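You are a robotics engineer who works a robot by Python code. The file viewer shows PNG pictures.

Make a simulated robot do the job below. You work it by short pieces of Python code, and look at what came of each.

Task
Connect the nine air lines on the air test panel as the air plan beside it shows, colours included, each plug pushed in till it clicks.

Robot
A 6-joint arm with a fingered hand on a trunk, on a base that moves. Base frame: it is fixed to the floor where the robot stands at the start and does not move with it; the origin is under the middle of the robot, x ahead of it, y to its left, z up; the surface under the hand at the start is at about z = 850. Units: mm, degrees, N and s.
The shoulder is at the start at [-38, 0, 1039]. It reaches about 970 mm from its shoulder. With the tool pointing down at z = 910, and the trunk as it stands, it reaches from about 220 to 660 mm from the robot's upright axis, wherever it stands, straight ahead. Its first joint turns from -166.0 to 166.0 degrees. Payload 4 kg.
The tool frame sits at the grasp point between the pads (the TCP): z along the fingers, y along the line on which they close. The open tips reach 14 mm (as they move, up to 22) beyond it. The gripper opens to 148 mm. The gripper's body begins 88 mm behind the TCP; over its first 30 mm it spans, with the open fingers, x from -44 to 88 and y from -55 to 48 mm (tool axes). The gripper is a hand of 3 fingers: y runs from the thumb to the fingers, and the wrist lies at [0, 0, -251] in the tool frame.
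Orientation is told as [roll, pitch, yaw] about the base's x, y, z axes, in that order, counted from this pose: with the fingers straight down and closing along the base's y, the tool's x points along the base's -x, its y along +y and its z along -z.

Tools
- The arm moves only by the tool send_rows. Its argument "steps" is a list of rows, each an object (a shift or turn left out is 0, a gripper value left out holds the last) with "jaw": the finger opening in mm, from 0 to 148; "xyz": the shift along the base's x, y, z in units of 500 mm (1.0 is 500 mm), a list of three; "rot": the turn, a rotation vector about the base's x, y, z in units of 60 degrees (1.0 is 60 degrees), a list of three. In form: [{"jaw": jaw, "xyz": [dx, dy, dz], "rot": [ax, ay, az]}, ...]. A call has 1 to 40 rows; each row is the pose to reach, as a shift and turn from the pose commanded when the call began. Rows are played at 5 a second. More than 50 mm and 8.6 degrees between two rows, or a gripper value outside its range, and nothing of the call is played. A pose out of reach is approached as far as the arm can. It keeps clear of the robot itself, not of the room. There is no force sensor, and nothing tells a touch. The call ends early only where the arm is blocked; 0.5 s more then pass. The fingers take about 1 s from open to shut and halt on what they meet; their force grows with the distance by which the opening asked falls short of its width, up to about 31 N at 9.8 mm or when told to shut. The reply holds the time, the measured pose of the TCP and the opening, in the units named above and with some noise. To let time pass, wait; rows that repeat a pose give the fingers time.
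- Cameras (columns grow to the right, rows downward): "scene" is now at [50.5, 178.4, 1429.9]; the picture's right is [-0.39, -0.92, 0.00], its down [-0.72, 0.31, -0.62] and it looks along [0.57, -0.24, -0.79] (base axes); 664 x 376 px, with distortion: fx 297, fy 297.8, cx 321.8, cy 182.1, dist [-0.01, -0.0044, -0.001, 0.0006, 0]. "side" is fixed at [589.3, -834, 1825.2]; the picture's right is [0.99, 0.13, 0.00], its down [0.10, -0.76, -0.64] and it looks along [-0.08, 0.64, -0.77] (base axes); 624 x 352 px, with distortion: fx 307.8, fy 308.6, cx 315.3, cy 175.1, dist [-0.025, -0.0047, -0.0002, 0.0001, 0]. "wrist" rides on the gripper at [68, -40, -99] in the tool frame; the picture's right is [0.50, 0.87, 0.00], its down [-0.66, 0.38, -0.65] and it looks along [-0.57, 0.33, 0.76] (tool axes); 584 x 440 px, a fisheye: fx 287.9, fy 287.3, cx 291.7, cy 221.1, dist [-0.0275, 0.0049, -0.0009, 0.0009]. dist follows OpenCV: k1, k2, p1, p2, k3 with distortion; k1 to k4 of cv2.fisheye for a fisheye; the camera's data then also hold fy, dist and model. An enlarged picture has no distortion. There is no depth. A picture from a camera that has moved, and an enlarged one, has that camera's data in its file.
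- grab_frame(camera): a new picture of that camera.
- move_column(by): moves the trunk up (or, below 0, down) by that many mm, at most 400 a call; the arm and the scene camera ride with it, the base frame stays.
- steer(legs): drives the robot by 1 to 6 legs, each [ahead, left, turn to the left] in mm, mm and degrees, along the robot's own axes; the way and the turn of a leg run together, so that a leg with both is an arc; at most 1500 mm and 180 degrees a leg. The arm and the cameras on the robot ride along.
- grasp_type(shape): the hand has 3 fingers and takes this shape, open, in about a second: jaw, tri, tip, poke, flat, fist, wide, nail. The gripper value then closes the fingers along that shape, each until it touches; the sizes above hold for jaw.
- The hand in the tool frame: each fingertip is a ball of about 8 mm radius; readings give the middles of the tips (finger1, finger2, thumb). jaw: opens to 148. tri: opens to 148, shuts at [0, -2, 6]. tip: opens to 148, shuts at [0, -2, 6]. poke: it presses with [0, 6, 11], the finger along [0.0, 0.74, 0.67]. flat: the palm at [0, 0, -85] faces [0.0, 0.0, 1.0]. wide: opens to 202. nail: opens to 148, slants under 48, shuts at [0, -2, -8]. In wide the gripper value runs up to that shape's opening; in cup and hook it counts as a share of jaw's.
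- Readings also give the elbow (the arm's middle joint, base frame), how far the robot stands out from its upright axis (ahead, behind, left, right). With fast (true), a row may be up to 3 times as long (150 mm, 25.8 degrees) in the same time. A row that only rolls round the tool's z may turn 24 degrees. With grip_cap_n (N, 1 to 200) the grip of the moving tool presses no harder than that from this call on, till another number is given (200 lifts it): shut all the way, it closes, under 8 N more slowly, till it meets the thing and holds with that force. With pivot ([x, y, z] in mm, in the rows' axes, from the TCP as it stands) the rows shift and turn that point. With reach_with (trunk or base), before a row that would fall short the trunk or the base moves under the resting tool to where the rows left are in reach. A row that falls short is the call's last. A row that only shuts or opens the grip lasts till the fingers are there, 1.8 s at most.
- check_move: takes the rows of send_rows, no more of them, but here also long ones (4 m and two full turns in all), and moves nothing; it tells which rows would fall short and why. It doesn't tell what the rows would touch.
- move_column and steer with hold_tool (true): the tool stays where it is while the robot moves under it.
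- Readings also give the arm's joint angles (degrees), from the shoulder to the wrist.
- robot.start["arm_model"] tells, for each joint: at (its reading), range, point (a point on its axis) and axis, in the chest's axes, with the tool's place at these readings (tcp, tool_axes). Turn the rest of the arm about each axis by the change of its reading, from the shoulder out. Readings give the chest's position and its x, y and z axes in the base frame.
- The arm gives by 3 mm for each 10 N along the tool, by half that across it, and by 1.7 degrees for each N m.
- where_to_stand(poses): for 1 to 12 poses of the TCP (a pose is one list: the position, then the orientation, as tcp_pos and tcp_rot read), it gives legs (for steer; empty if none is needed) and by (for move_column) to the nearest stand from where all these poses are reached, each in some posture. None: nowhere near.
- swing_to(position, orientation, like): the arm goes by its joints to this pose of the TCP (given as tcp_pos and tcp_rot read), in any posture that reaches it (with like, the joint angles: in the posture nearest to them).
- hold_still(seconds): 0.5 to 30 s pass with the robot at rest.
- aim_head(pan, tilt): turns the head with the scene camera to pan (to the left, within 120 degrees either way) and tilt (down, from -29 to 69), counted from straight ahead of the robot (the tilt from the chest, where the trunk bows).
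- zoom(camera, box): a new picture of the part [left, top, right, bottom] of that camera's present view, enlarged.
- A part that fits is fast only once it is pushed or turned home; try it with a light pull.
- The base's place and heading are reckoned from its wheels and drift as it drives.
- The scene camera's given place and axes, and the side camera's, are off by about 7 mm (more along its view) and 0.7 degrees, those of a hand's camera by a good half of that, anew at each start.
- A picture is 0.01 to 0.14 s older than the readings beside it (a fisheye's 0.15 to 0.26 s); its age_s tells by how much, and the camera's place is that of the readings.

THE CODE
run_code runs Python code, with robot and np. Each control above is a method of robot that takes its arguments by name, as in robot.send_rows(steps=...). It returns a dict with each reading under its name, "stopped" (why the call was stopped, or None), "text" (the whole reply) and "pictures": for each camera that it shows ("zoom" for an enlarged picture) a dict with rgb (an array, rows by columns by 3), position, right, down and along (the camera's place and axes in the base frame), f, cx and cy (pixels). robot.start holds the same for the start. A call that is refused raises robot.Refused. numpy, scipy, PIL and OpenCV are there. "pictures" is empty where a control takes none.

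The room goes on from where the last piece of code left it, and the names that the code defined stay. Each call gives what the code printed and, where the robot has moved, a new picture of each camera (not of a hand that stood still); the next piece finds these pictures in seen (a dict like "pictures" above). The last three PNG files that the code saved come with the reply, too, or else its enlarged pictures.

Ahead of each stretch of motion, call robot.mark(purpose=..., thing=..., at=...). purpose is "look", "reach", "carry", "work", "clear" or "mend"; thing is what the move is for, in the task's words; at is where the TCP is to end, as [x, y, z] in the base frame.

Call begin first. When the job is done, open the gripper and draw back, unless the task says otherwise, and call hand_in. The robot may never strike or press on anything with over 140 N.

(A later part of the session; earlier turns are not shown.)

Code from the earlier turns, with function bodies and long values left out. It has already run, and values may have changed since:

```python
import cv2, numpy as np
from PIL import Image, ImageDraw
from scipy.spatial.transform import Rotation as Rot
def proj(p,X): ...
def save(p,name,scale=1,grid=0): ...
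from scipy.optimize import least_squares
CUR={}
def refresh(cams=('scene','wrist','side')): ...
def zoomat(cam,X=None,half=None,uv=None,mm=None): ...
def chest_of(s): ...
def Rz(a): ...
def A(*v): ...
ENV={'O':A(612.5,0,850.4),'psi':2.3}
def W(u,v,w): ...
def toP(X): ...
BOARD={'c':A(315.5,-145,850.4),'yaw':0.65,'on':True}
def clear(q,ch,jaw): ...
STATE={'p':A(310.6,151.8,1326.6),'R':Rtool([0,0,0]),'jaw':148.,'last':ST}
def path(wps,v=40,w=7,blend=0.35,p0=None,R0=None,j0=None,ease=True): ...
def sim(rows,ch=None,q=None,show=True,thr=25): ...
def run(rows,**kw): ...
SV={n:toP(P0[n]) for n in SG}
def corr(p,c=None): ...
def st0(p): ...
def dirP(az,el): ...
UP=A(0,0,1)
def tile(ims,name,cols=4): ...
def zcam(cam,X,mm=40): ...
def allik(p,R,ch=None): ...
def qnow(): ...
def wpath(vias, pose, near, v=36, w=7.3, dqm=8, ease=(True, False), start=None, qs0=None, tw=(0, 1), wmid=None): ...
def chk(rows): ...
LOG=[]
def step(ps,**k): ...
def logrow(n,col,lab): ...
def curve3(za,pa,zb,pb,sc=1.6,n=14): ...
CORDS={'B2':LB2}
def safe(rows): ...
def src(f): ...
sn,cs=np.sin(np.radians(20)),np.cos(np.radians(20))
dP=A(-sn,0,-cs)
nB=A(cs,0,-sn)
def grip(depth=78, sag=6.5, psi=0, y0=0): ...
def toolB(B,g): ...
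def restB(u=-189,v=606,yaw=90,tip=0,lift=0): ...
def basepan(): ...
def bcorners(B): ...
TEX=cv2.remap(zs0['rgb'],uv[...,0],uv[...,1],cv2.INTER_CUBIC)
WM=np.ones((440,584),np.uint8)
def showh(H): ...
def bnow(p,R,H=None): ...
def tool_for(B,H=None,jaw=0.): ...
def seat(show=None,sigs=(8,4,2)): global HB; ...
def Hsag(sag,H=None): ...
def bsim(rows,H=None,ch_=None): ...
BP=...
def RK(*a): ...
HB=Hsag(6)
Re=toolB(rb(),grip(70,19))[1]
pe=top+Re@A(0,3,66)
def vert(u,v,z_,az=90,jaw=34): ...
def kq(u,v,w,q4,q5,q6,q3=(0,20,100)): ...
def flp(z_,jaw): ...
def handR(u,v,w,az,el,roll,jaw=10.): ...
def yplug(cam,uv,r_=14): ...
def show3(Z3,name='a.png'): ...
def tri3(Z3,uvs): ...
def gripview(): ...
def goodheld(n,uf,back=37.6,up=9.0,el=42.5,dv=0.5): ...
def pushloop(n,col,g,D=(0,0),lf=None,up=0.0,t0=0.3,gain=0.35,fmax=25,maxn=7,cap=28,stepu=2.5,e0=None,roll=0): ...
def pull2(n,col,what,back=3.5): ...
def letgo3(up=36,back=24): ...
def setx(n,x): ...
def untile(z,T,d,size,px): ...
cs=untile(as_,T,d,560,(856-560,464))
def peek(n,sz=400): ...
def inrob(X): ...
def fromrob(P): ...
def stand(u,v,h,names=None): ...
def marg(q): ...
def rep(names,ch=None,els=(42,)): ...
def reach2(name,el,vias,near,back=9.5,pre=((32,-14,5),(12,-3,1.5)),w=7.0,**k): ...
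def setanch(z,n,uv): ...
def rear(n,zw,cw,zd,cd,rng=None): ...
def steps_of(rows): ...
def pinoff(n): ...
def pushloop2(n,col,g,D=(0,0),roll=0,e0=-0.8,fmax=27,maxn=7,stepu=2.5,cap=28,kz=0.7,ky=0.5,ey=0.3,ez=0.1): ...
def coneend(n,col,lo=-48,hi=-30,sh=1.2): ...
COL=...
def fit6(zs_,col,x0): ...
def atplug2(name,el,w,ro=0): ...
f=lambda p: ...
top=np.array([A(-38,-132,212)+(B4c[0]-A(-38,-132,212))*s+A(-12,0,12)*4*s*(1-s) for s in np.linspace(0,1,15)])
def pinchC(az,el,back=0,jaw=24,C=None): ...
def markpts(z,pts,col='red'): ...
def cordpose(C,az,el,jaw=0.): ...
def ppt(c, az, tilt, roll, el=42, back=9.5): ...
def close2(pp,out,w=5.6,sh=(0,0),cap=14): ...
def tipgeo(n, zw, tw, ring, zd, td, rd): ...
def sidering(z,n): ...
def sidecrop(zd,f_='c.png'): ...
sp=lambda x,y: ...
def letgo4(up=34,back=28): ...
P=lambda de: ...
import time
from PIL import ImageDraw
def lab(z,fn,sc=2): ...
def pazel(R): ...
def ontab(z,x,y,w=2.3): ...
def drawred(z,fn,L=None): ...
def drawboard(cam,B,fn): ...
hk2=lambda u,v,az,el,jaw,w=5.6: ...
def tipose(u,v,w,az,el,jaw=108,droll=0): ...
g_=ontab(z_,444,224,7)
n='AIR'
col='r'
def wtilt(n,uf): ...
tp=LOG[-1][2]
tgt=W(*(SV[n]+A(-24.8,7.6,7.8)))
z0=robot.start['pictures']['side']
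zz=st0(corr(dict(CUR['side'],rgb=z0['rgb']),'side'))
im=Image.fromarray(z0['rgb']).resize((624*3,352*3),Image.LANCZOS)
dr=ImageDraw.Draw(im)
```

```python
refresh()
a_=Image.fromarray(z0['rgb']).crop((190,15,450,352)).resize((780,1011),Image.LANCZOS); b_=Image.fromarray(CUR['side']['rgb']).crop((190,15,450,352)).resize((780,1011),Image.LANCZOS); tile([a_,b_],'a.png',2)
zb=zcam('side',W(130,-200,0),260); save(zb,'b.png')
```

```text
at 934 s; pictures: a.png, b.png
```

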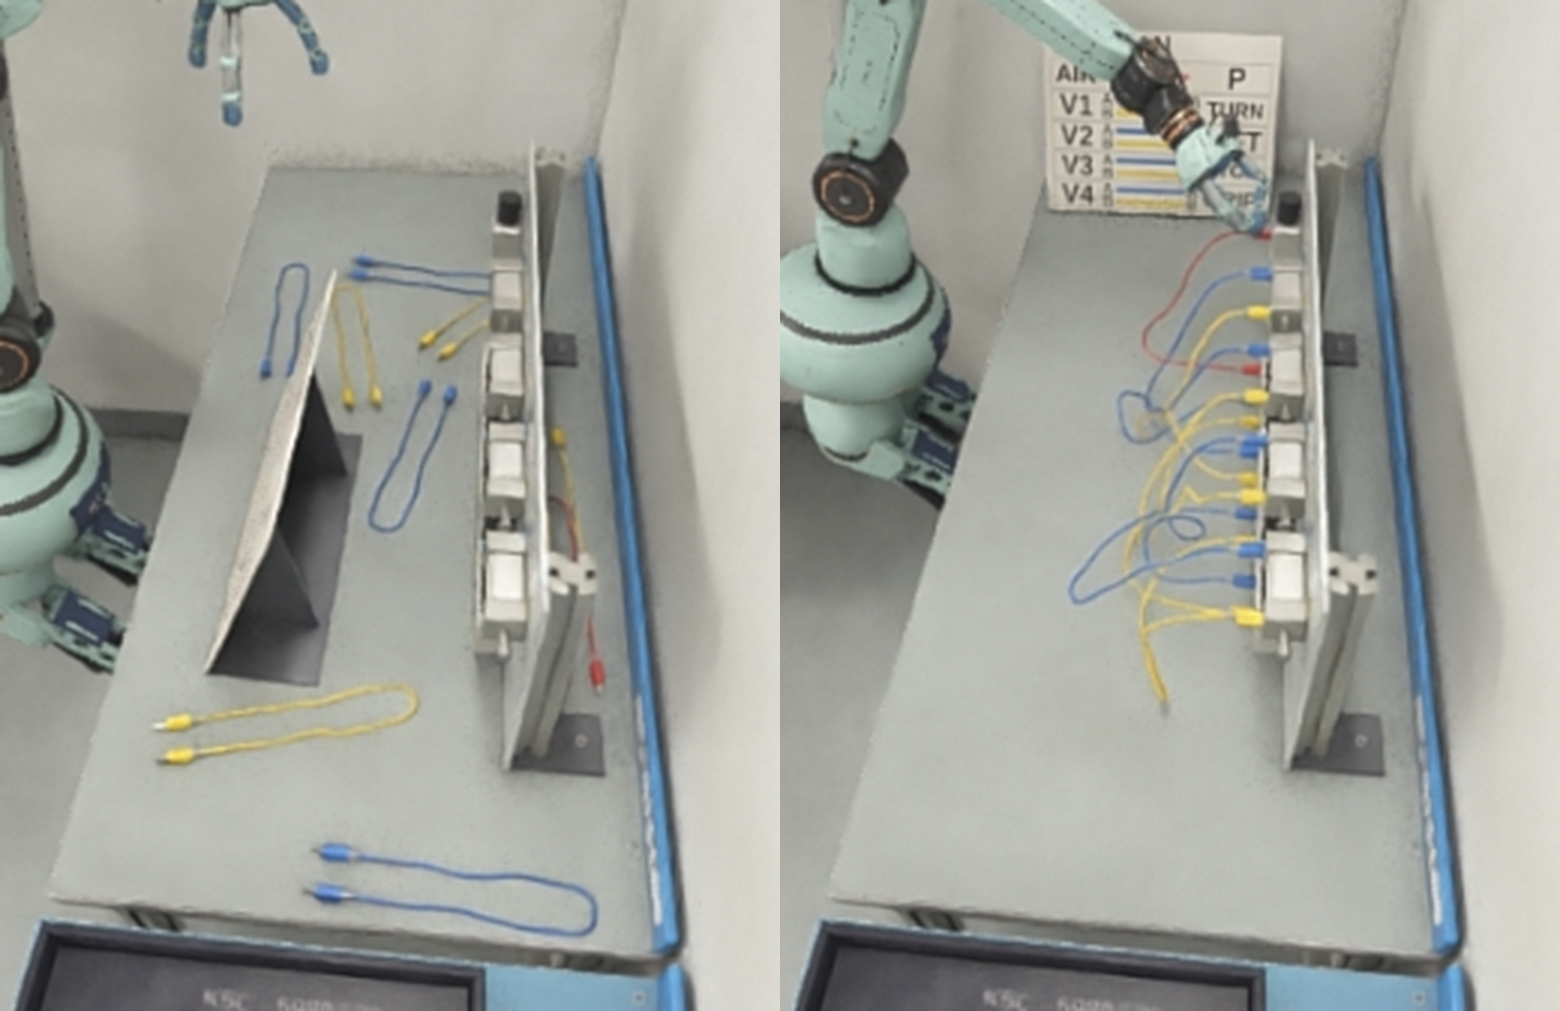

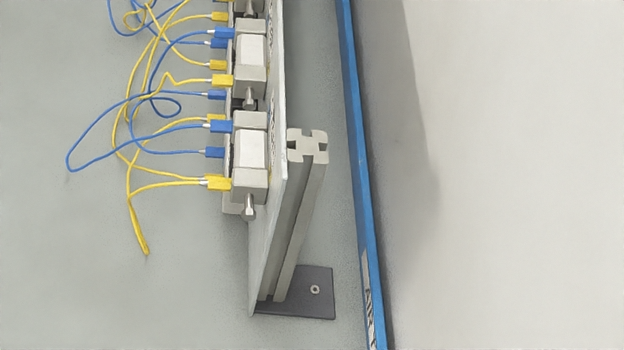

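```python
refresh(); Bc=bcorners(restB(-195,603,90)); ims=[]; ZB={}
for k in('TN','TF','BN','BF'):
    z=zcam('scene',Bc[k],45); ZB[k]=z; uv=proj(z,np.array([Bc[k]]))[0]; im=Image.fromarray(z['rgb']); dr=ImageDraw.Draw(im); dr.ellipse([uv[0]-3,uv[1]-3,uv[0]+3,uv[1]+3],outline='red'); ims.append(im); print(k,uv.round(),toP(Bc[k]).round())
tile(ims,'a.png',2)
print(nB,dP)
```

```text
TN [333. 186.] [-395.  707.  286.]
TF [332. 188.] [  5. 707. 286.]
BN [330. 354.] [-395.  603.    0.]
BF [331. 188.] [  5. 603.   0.]
[ 0.9  0.  -0.3] [-0.3  0.  -0.9]
at 934 s; pictures: a.png
```

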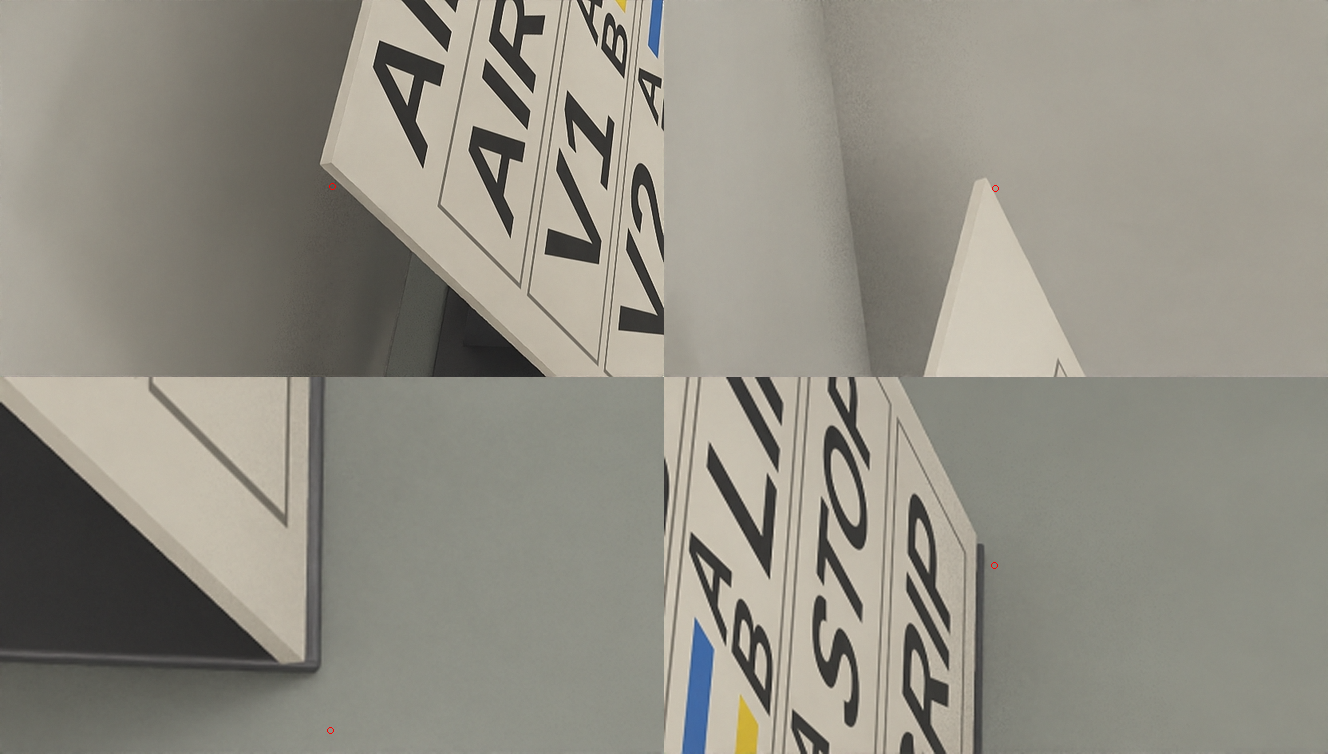

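```python
obs={'TN':(331,165),'TF':(322,178),'BN':(319,291),'BF':(320,173)}
def f_(x):
    c=bcorners(restB(*x)); return np.concatenate([proj(ZB[k],np.array([c[k]]))[0]-obs[k] for k in obs])
so=least_squares(f_,[-195,603,90]); print(so.x,so.fun.round()); BU,BV,BY=so.x
BOARD['c']=W(BU,BV,0); BOARD['yaw']=ENV['psi']+BY
rb=lambda tip=0,lift=0:restB(BU,BV,BY,tip,lift)
top=rb()[0]+rb()[1]@A(106,0,286); Re=toolB(rb(),grip(70,19))[1]; pe=top+Re@A(0,4,70)
for nm_,ps in [('pre',(pe-Re[:,2]*98,Re)),('pe',(pe,Re)),('grip',toolB(rb(7),grip(80,9)))]:
    sols=allik(*ps[:2]); print(nm_,toP(ps[0]).round(),toP(ps[0]-ps[1][:,2]*251).round(),[q.round() for q in sols],[(k,round(d_)) for k,d_ in sorted(clear(sols[0],chest_of(STATE['last']),80).items(),key=lambda x:x[1])[:5]] if sols else None)
print(qnow().round(), HB[0], HB[1].round(3))
g_=grip(80,9); Hn=(-g_[1].T@g_[0],g_[1].T); print(Hn[0],Hn[1].round(3))
```

```text
[-188.9  605.2   90.2] [ 1. -3.  1. -2. -0.  3. -1. -4.]
Traceback (most recent call last):
  File "code531", line 7, in <module>
    top=rb()[0]+rb()[1]@A(106,0,286); Re=toolB(rb(),grip(70,19))[1]; pe=top+Re@A(0,4,70)
                                                    ~~~~^^^^^^^
  File "code220", line 13, in grip
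    p=A(304*sn,y0,304*cs)+dP*depth+nB*4.7
      ~^^^^^^^^^^^^^^^^^^
  File "code16", line 6, in A
    def A(*v): return np.array(v,float)
                      ~~~~~~~~^^^^^^^^^
ValueError: setting an array element with a sequence. The requested array has an inhomogeneous shape after 1 dimensions. The detected shape was (3,) + inhomogeneous part.
at 934 s; pictures: none, as the robot has not moved
```

```python
print(type(sn),type(cs)); sn,cs=np.sin(np.radians(20)),np.cos(np.radians(20))
print(np.round(dP,3).tolist(),np.round(nB,3).tolist(),BP.shape,BP.min(0),BP.max(0),TEX.shape,WM.shape); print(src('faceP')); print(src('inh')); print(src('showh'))
top=rb()[0]+rb()[1]@A(106,0,286); Re=toolB(rb(),grip(70,19))[1]; pe=top+Re@A(0,4,70)
for nm_,ps in [('pre',(pe-Re[:,2]*98,Re)),('pe',(pe,Re)),('grip',toolB(rb(7),grip(80,9)))]:
    sols=allik(*ps[:2]); print(nm_,toP(ps[0]).round(),toP(ps[0]-ps[1][:,2]*251).round(),[q.round() for q in sols],[(k,round(d_)) for k,d_ in sorted(clear(sols[0],chest_of(STATE['last']),80).items(),key=lambda x:x[1])[:5]] if sols else None)
print(qnow().round(), HB[0], HB[1].round(3).tolist())
g_=grip(80,9); Hn=(-g_[1].T@g_[0],g_[1].T); print(Hn[0],Hn[1].round(3).tolist())
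```

```text
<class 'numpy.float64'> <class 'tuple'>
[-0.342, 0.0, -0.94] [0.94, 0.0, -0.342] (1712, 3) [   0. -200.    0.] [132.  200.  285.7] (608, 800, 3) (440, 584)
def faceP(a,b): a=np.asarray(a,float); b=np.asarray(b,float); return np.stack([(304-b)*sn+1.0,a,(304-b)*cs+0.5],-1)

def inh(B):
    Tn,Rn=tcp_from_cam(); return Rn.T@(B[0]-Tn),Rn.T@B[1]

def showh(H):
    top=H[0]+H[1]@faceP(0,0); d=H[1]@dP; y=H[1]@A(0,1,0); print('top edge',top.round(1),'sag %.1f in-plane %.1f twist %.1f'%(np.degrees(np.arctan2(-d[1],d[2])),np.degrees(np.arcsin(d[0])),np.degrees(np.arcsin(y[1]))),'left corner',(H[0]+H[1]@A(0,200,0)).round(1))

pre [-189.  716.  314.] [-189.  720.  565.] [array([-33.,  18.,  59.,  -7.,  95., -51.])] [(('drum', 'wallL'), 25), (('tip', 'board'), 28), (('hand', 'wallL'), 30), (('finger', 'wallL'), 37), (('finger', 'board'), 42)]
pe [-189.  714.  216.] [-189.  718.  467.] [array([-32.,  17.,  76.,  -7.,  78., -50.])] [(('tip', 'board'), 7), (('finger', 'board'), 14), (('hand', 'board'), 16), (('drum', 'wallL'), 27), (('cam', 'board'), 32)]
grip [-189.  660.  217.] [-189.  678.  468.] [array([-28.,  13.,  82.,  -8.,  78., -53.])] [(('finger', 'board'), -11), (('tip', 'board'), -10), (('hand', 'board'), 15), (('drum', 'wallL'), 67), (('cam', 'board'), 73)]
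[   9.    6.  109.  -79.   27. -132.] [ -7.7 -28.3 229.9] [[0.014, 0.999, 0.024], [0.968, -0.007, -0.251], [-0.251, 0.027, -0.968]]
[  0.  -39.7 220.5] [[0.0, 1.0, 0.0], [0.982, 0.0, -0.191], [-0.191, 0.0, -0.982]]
at 934 s; pictures: none, as the robot has not moved
```

```python
p,R=STATE['p'],STATE['R']; d_=dirP(0,0); upH=Rz(ENV['psi'])@A(0,0.64,0.77)
lg=[(p-d_*0.2,R,15.),(p-d_*5.5+upH*2,R,21.)]
lg+=path([(p-d_*24+upH*32,R,26)],v=16,p0=lg[-1][0],j0=21,ease=False)
pre=(pe-Re[:,2]*104,Re,80.)
r2,qs=wpath([(-100,380,300),(-155,560,362),(-184,682,352)],pre,(-7,95,-51),start=lg[-1],v=38,ease=(False,True))
rows=lg+r2; chk(rows); print(sim(rows,thr=45,show=False)['low']); print([(toP(p).round(),round(j)) for p,R,j in rows[::2]])
```

```text
23 rows; ik err 0.0 max dq 6 limit margin 19 min|q5| 27 q [-33.5  18.3  57.7  -6.6  95.8 -50.8] [(0, 'tip-reg', 0), (1, 'finger-reg', 0)]
every row is in reach
[(0, 'tip-reg', 0), (1, 'finger-reg', 0), (25, 'drum-wallL', 22), (30, 'hand-wallL', 22), (32, 'tip-board', 22), (34, 'tip-bowl', 0), (37, 'finger-wallL', 22), (43, 'finger-plate', 0), (43, 'tip-plate', 0)]
[(array([-25., 266., 221.]), 15), (array([-36., 274., 230.]), 23), (array([-49., 286., 246.]), 26), (array([-74., 327., 272.]), 32), (array([-95., 369., 295.]), 38), (array([-113.,  415.,  316.]), 44), (array([-128.,  463.,  338.]), 49), (array([-143.,  514.,  356.]), 56), (array([-157.,  568.,  362.]), 62), (array([-173.,  630.,  359.]), 69), (array([-185.,  687.,  350.]), 75), (array([-189.,  716.,  320.]), 80)]
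at 934 s; pictures: scene, wrist, side
```

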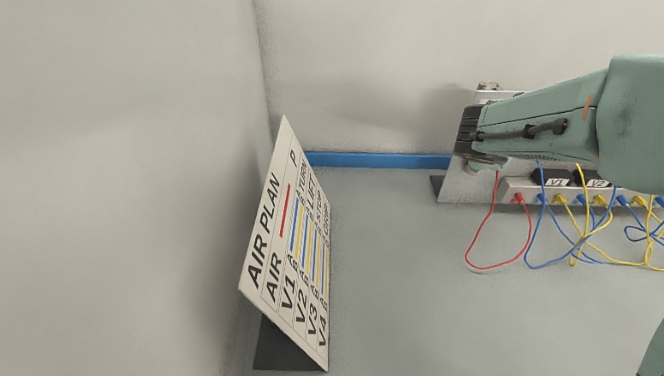

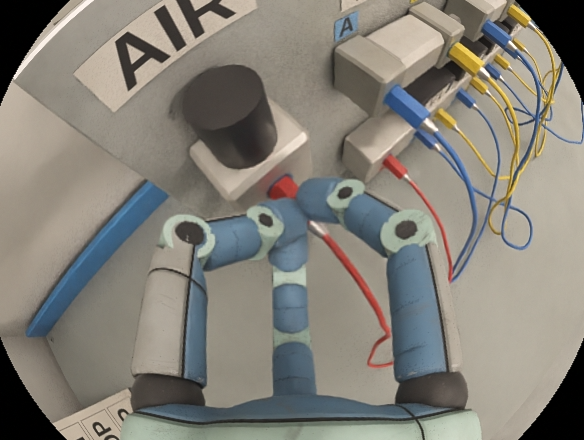

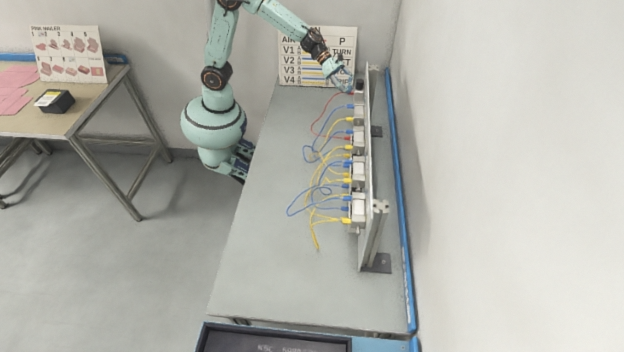

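```python
safe(rows)
robot.mark(purpose='clear',thing='red plug in AIR',at=rows[4][0].tolist())
r=run(rows[:5],grip_cap_n=8)
robot.mark(purpose='reach',thing='air plan board, to put it back',at=pe.tolist())
r=run(rows[5:],grip_cap_n=12); refresh(); print(qnow().round(),coneend('AIR','r'))
zw=zcam('wrist',top,90); im=Image.fromarray(zw['rgb']); dr=ImageDraw.Draw(im)
for x_,y_ in proj(zw,np.array([rb()[0]+rb()[1]@A(104,y_,286) for y_ in range(-80,81,20)])): dr.ellipse([x_-2,y_-2,x_+2,y_+2],fill='red')
im.save('a.png')
```

```text
t 936.0 stopped None tcp [554.5, 299.8, 1099.2] [-40.9, 40.2, 94.1] err [ 0.2 -1.8  1.9] [-0.1  0.   0.2] open 25.5
t 939.9 stopped None tcp [384.3, 717.1, 1169.2] [-1.4, -0.1, 4.2] err [ 0.8 -2.8 -2.3] [-0.4 -0.1 -0.1] open 79.0
[-33.  19.  58.  -7.  96. -51.] (np.float64(-35.5), np.float64(0.2), np.float64(12.9))
at 940 s; pictures: scene, wrist, side, a.png
```

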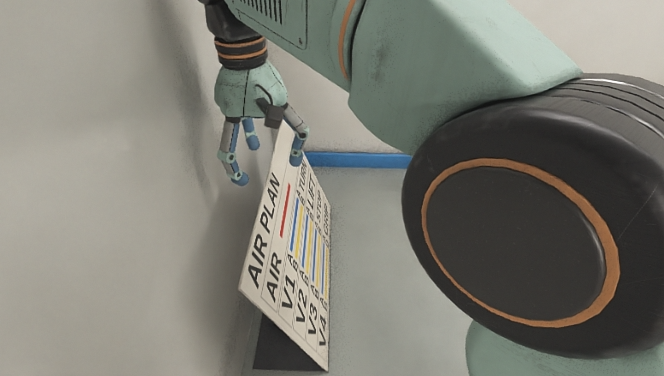

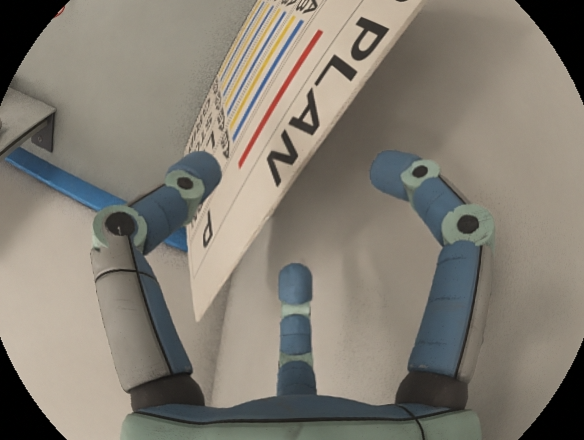

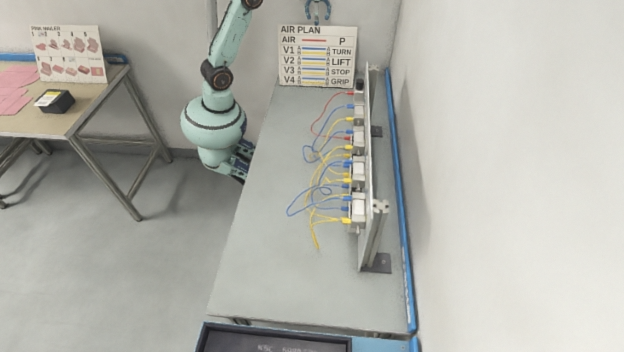

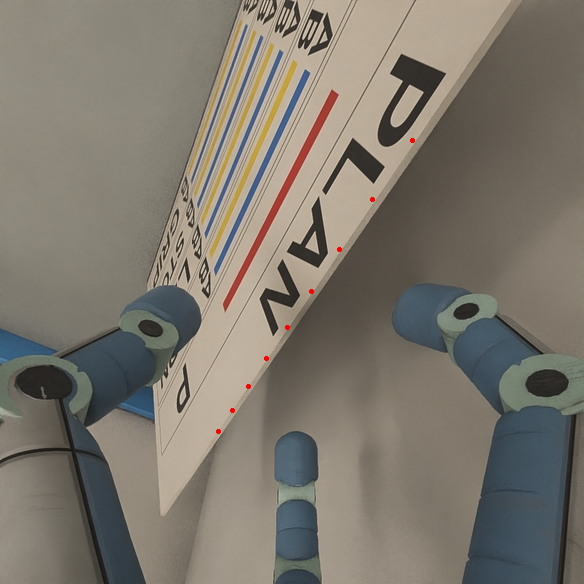

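```python
BOARD['on']=False
g1=toolB(rb(7),grip(80,9))
r1_=path([(pe,Re,80)],v=24); r2_=path([(g1[0],g1[1],18.)],v=12,p0=pe,R0=Re,j0=80,ease=False)
print(len(r1_),len(r2_)); chk(r1_+r2_); safe(r1_+r2_)
robot.mark(purpose='reach',thing='air plan board, to put it back',at=g1[0].tolist())
r=run(r1_+r2_,grip_cap_n=12); print(r['fingertips'])
r=run([(g1[0],g1[1],0.)],grip_cap_n=40); print(r['fingertips'])
```

```text
6 5
11 rows; ik err 0.0 max dq 4 limit margin 21 min|q5| 78 q [-28.2  13.2  82.1  -8.4  77.8 -53.4] []
every row is in reach
t 942.6 stopped None tcp [387.8, 664.2, 1068.5] [-4.1, -0.2, 4.2] err [ 0.1 -0.2 -0.2] [-0.1 -0.2 -0.1] open 33.5
[[9.1, 6.2, -1.3], [-10.3, 5.9, -1.1], [0.5, -15.7, 0.8]]
t 943.3 stopped None tcp [387.9, 664.3, 1068.3] [-4.2, -0.2, 4.3] err [ 0.2 -0.1 -0.4] [-0.2 -0.2 -0. ] open 21.5
[[5.0, 3.5, -0.1], [-5.3, 3.5, -0.8], [-0.1, -9.9, 1.0]]
at 943 s; pictures: scene, wrist, side
```

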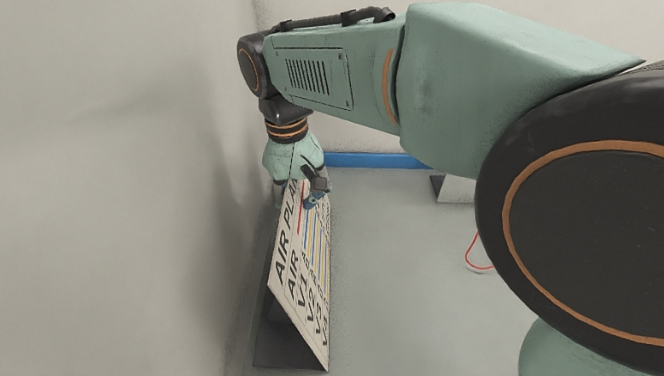

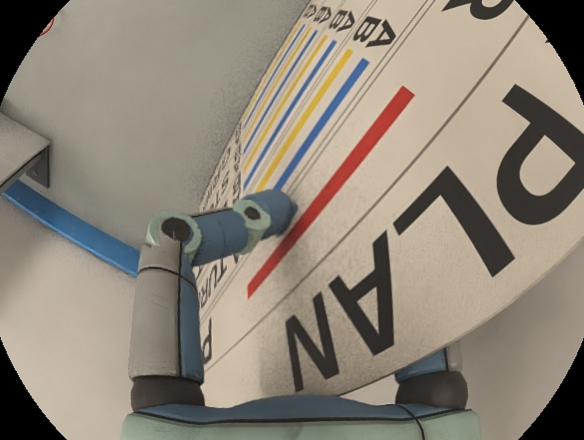

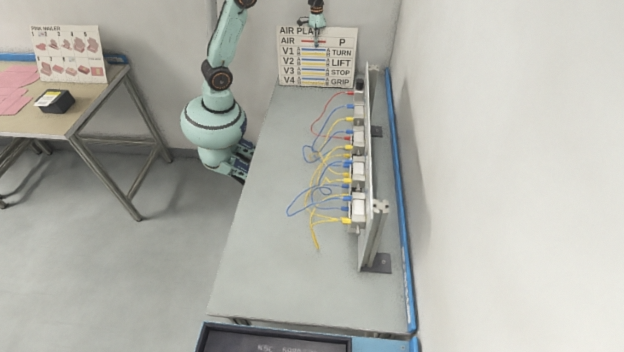

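```python
robot.mark(purpose='carry',thing='air plan board, back to its place',at=(g1[0]+UP*60).tolist())
r=run(path([(g1[0]+UP*60+dirP(-90,0)*12,g1[1],0.)],v=16),grip_cap_n=40); print(r['fingertips'])
HB=Hsag(12,Hn); t0=time.time(); Bm=seat('b.png'); print(time.time()-t0)
print({k:toP(x).round() for k,x in bcorners(Bm).items()})
```

```text
t 945.4 stopped None tcp [388.5, 651.6, 1126.9] [-4.0, -0.3, 4.2] err [-0.  -0.8 -1.8] [ 0.  -0.3 -0.1] open 16.1
[[4.3, 4.2, 0.6], [-5.2, 3.2, 1.3], [0.6, -9.5, 2.1]]
board fit [ 3.8 -0.4 -9.1  1.1  0.7  0.4] rms 1.24
top edge [ -4.5  11.5 -70.8] sag 10.9 in-plane 0.5 twist -0.5 left corner [198.3 -48.3 226.2]
34.34319019317627
{'TN': array([-386.,  662.,  348.]), 'TF': array([ 14., 666., 344.]), 'BN': array([-388.,  583.,   54.]), 'BF': array([ 12., 588.,  50.]), 'RN': array([-389.,  715.,   65.]), 'RF': array([ 11., 719.,  62.])}
at 945 s; pictures: scene, wrist, side, b.png
```

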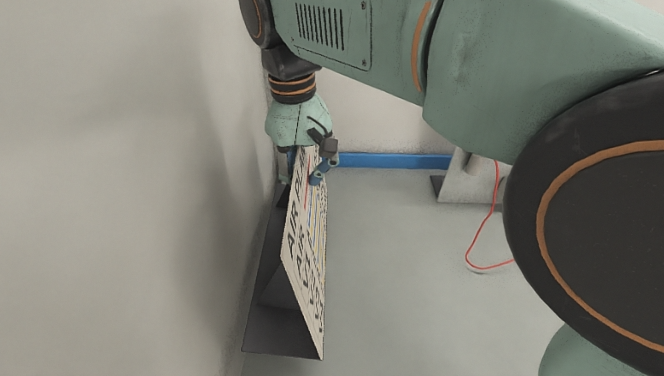

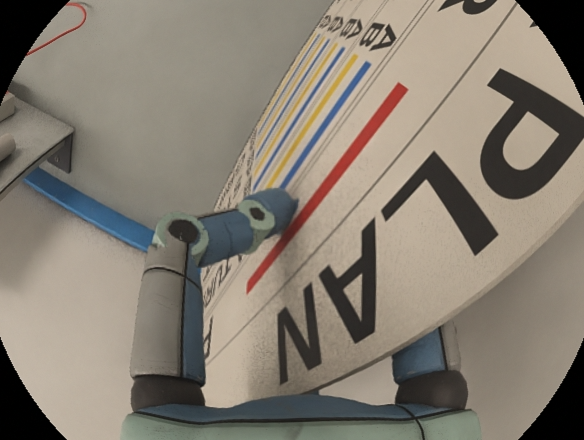

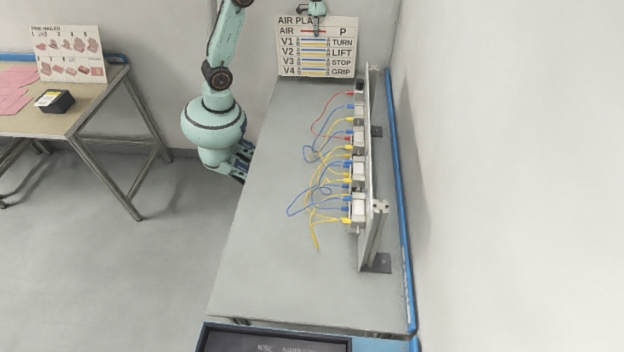

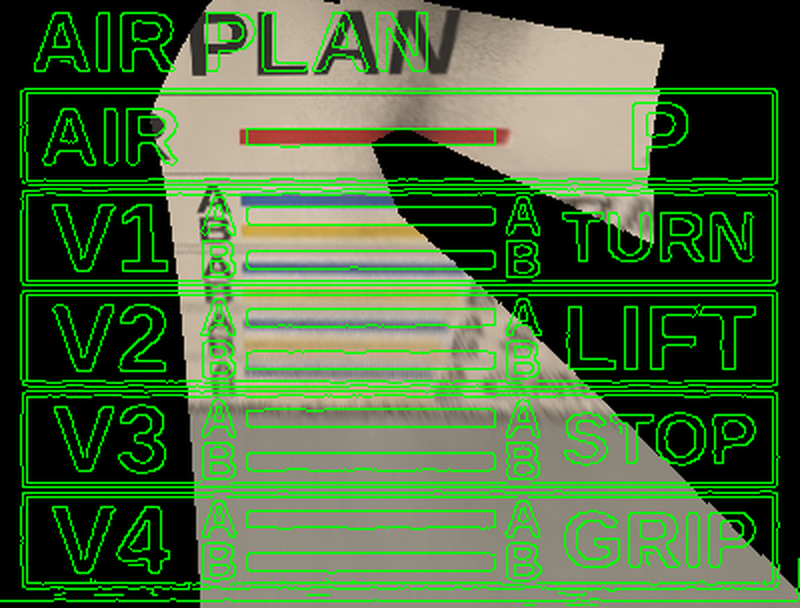

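```python
refresh()
def zbox(cam,uv,half):
    z=corr(zoomat(cam,uv=np.array(uv,float),half=half)); return st0(z) if cam=='side' else z
za=zbox('scene',(284,305),62); zb=zbox('side',(318,47),40); save(za,'a.png',2); save(zb,'b.png',2)
```

```text
at 945 s; pictures: a.png, b.png
```

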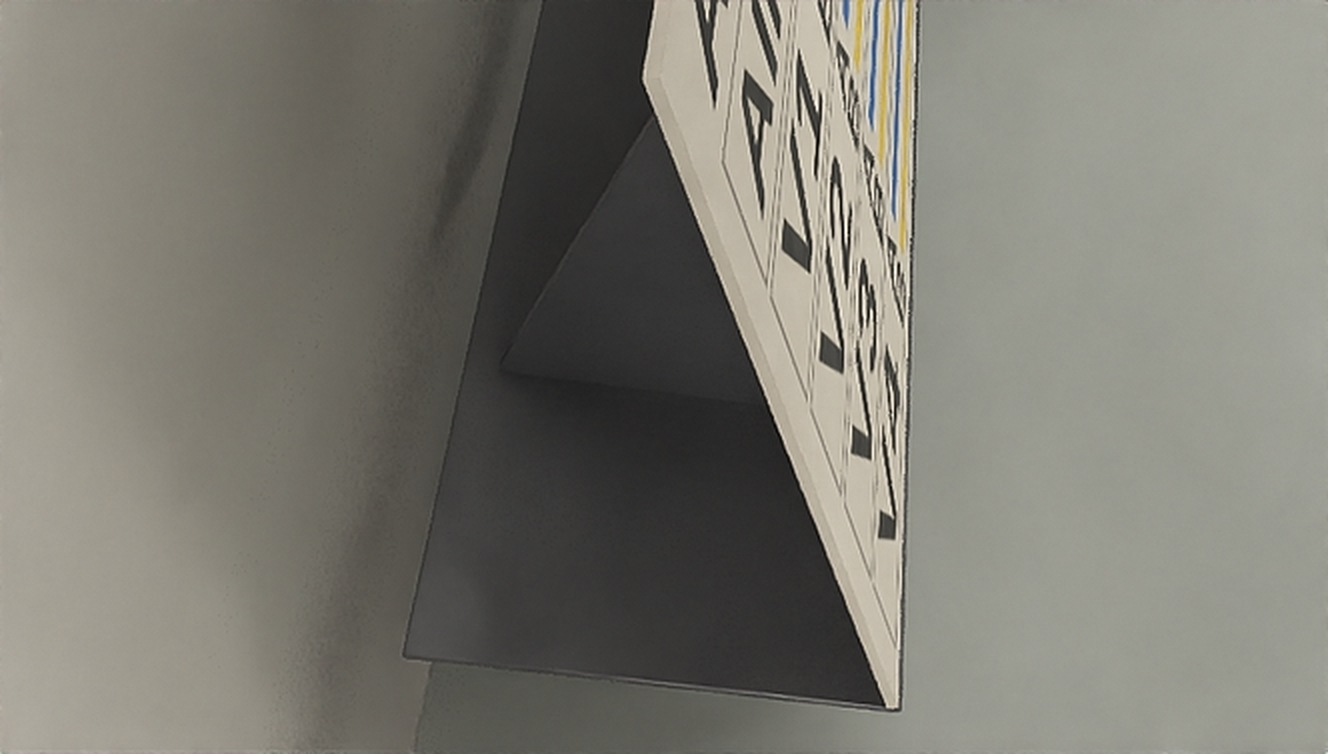

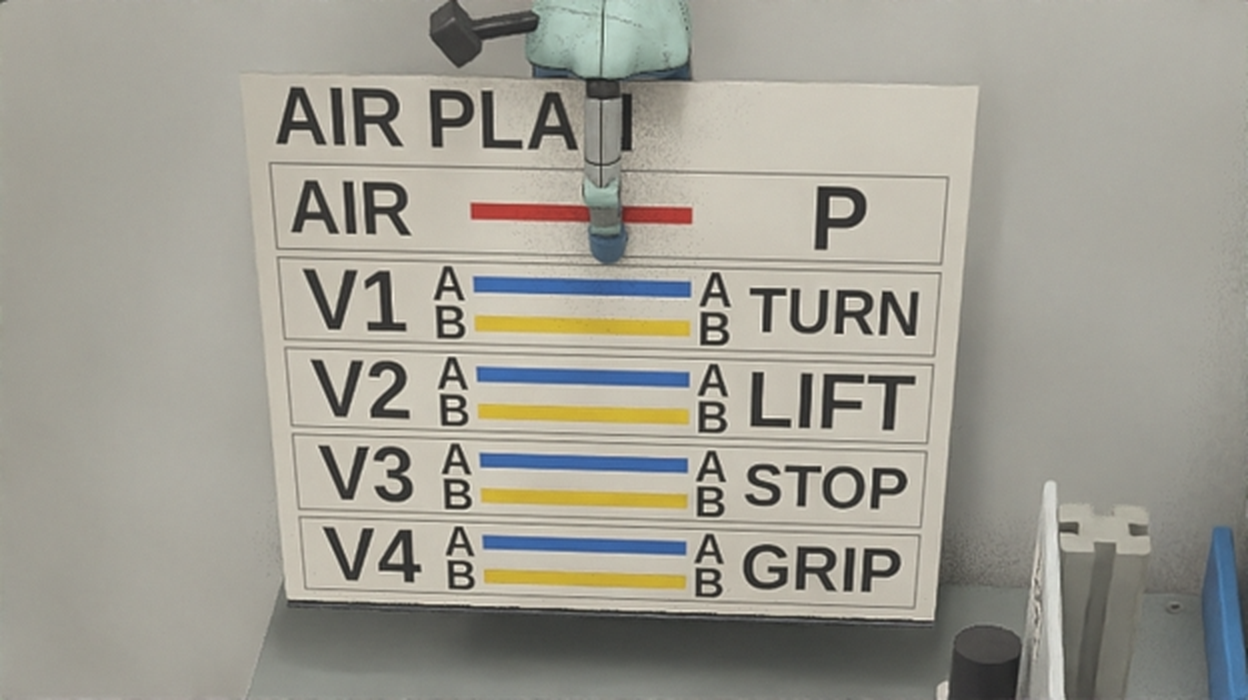

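```python
def fitB(obs,B0):
    mk=lambda x:(B0[0]+x[:3],Rot.from_rotvec(np.radians(x[3:])).as_matrix()@B0[1])
    def f_(x):
        c=bcorners(mk(x)); return np.concatenate([(proj(z,np.array([c[k]]))[0]-np.array(uv))*np.linalg.norm(c[k]-z['position'])/z['f'] for z,k,uv in obs])
    so=least_squares(f_,np.zeros(6)); print('res mm',so.fun.round(1)); return mk(so.x)
Bm=fitB([(za,'TN',(330,37.5)),(za,'BN',(451,356)),(za,'RN',(202,330)),(zb,'TN',(120.5,37)),(zb,'TF',(489.5,43.5)),(zb,'BN',(143.5,302.5)),(zb,'BF',(467.5,313))],Bm)
print({k:toP(x).round() for k,x in bcorners(Bm).items()})
HB=(STATE['R'].T@(Bm[0]-STATE['p']),STATE['R'].T@Bm[1]); showh(HB); print('tip',np.degrees(np.arcsin(Bm[1][2,0])))
```

```text
res mm [ 0.9  2.7 -1.6  2.2  2.6  0.7  0.8 -1.8  1.5 -0.   2.2 -1.5  0.6  0.1]
{'TN': array([-392.,  652.,  353.]), 'TF': array([  8., 652., 357.]), 'BN': array([-389.,  616.,   50.]), 'BF': array([ 11., 615.,  55.]), 'RN': array([-389.,  744.,   80.]), 'RF': array([ 11., 744.,  85.])}
top edge [  2.9  -0.6 -78.1] sag 2.9 in-plane -0.6 twist 0.3 left corner [199.6 -15.9 228.4]
tip 13.070837657401771
at 945 s; pictures: none, as the robot has not moved
```

```python
import glob,os
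fs=sorted(glob.glob('**/*_scene.png',recursive=True),key=os.path.getmtime); print(len(fs),fs[-3:])
zc=corr(CUR['scene'],'scene'); b1=basepan(); b0=A(-586.8,-361.6,26.1)
Q=Rz(b0[2]-b1[2]); zo=dict(zc); P1=toP(zc['position']); zo['position']=W(*(Q@(P1-A(b1[0],b1[1],0))+A(b0[0],b0[1],0)))
for k in('right','down','along'): zo[k]=Q@zc[k]
print(proj(zo,np.array([W(*(SV[k]-A(12,0,0))) for k in('SA','V4B','LA')])).round())
zd=zcam('side',W(-200,-220,60),170); save(zd,'a.png',2)
```

```text
563 ['pics/2719_scene.png', 'pics/620_scene.png', 'pics/2222_scene.png']
[[478. 156.]
 [453. 200.]
 [289. 118.]]
at 945 s; pictures: a.png
```

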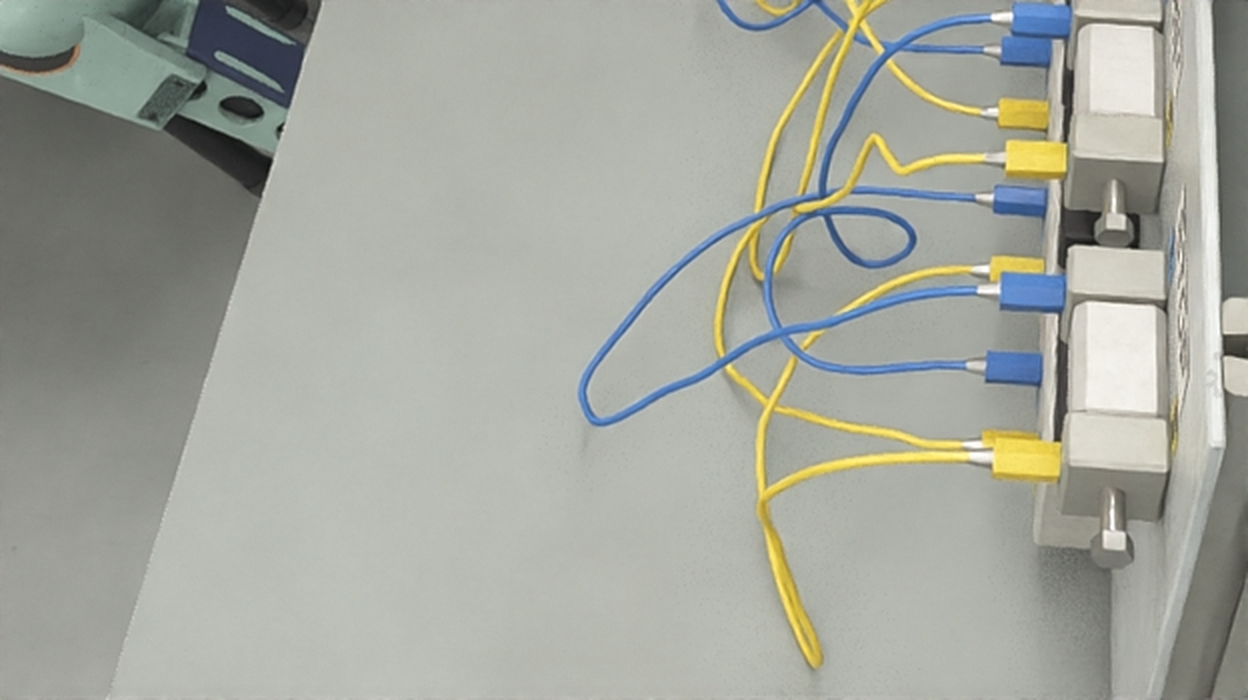

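```python
nums=sorted(int(os.path.basename(f_).split('_')[0]) for f_ in fs); c_=[k for k in nums if 2900<k<2966]; print(c_)
ims=[Image.open('pics/%d_scene.png'%k).convert('RGB').resize((332,188)) for k in c_[-6:]]; tile(ims,'b.png',3)
```

```text
[2903, 2905, 2911, 2913, 2919, 2935, 2940, 2946, 2951, 2953]
at 945 s; pictures: b.png
```

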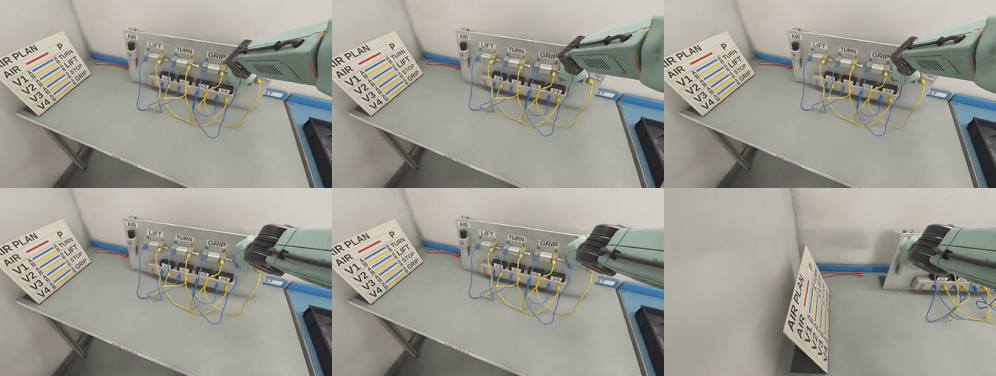

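```python
imo=Image.open('pics/2951_scene.png').convert('RGB'); imo.crop((260,140,540,300)).resize((1400,800),Image.LANCZOS).save('b.png')
```

```text
at 945 s; pictures: b.png
```

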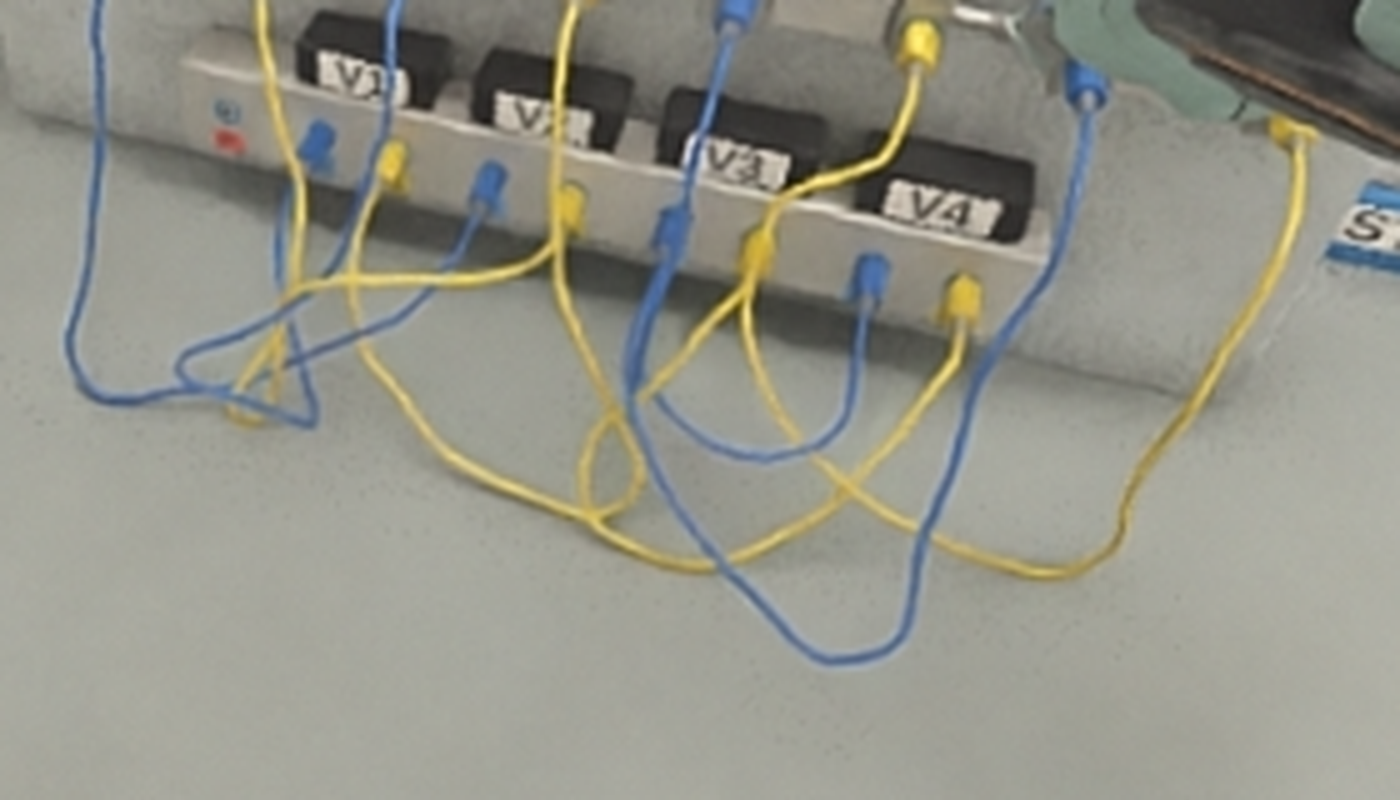

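```python
cv=lambda L:[(x/5+260-0.5,y/5+140-0.5) for x,y in L]; sv=lambda L:[(x/2-0.5,y/2-0.5) for x,y in L]
pa=cv([(1088,105),(1072,200),(1048,280),(985,370),(950,470),(920,560),(905,635),(870,656),(825,660),(780,625),(720,565),(670,495),(635,410),(635,350),(665,270)])
pb=sv([(978,291),(905,297),(840,320),(780,335),(700,377),(640,405),(600,423),(583,400),(592,365),(640,305),(700,247),(770,210),(830,190),(900,193),(975,198)])
LB1=curve3(zo,pa,zd,pb,sc=1); print(LB1[::7].round()); CORDS['B1']=LB1
pa=cv([(962,320),(950,370),(900,430),(845,495),(770,545),(705,570),(640,555),(592,515),(585,460),(620,405),(690,350),(750,290),(765,220),(810,185),(885,155),(915,70)])
pb=sv([(962,445),(900,433),(820,420),(770,405),(728,368),(717,320),(728,265),(755,228),(800,208),(840,195),(875,137),(900,170),(985,158)])
L4=curve3(zo,pa,zd,pb,sc=1); print(L4[::9].round())
```

```text
[[ -40. -281.  212.]
 [ -69. -280.  201.]
 [ -97. -279.  180.]
 [-124. -266.  145.]
 [-151. -261.  108.]
 [-181. -259.   79.]
 [-215. -251.   52.]
 [-215. -215.   48.]
 [-194. -183.   52.]
 [-172. -156.   59.]
 [-141. -134.   64.]
 [-108. -124.   73.]
 [ -72. -120.   69.]
 [ -37. -124.   71.]]
[[ -40. -268.   75.]
 [ -72. -260.   68.]
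 [-105. -240.   42.]
 [-140. -211.   16.]
 [-163. -168.    1.]
 [-162. -130.    9.]
 [-139. -112.   29.]
 [-112. -144.   87.]
 [ -92. -166.  148.]
 [ -80. -195.  192.]
 [ -55. -210.  202.]]
at 945 s; pictures: none, as the robot has not moved
```

```python
CORDS['red']=np.array([(-36,258,213),(-80,262,195),(-120,270,130),(-160,280,60),(-190,275,15),(-195,230,8),(-170,175,25),(-110,140,60),(-36,133,73)],float)
def bcord(rows,H=None):
    out={}
    for i,(p,R,j) in enumerate(rows):
        B=bnow(p,R,H); X=toP(B[0]+BP@B[1].T)
        for k,L in CORDS.items():
            d_=np.linalg.norm(X[:,None]-L[None],axis=2).min()
            if k not in out or d_<out[k][0]: out[k]=(round(d_),i)
    print('cords',{k:v for k,v in out.items() if v[0]<80})
K=[(-205,575,80),(-250,535,58),(-330,490,29),(-378,440,5.3)]
rows=path([tool_for(restB(u_,v_,y_,13,55)) for u_,v_,y_ in K],v=26,w=5)
chk(rows); bsim(rows); bcord(rows); print(toP(rows[-1][0]).round(), basepan())
```

```text
18 rows; ik err 0.0 max dq 4 limit margin 28 min|q5| 82 q [ -0.7 -22.2 113.2   0.7  82.5   1.9] []
every row is in reach
board: {'table': (52, 0), 'wallL': (45, 6)}
cords {'red': (43, 15)}
[-345.  441.  279.] [-598.   403.9    7.1]
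at 945 s; pictures: scene, wrist, side
```

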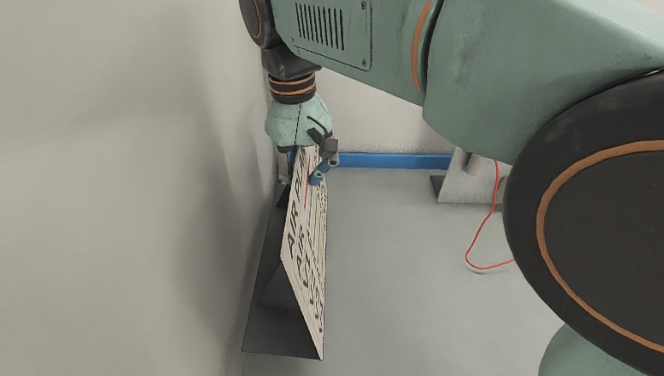

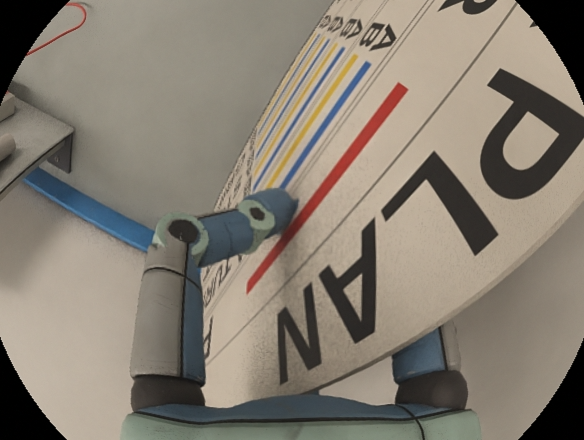

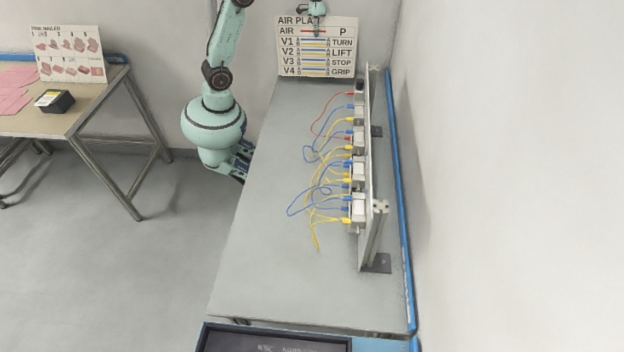

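```python
safe(rows)
BF_=restB(-332,-132,-1.8,13,0)
robot.mark(purpose='carry',thing='air plan board, back to its place',at=tool_for(BF_)[0].tolist())
r=run(rows,grip_cap_n=40); print(r['fingertips'],qnow().round()); refresh()
Bp=bnow(STATE['p'],STATE['R']); drawboard('side',Bp,'a.png'); drawboard('scene',Bp,'b.png')
```

```text
t 949.5 stopped None tcp [247.2, 435.5, 1131.5] [-4.3, 0.5, -80.4] err [-0.6  0.9  0.5] [-0.2  0.2 -0. ] open 16.1
[[4.3, 4.2, 0.6], [-5.2, 3.2, 1.3], [0.6, -9.5, 2.1]] [ -1. -22. 113.   1.  83.   2.]
at 949 s; pictures: scene, wrist, side, a.png, b.png
```

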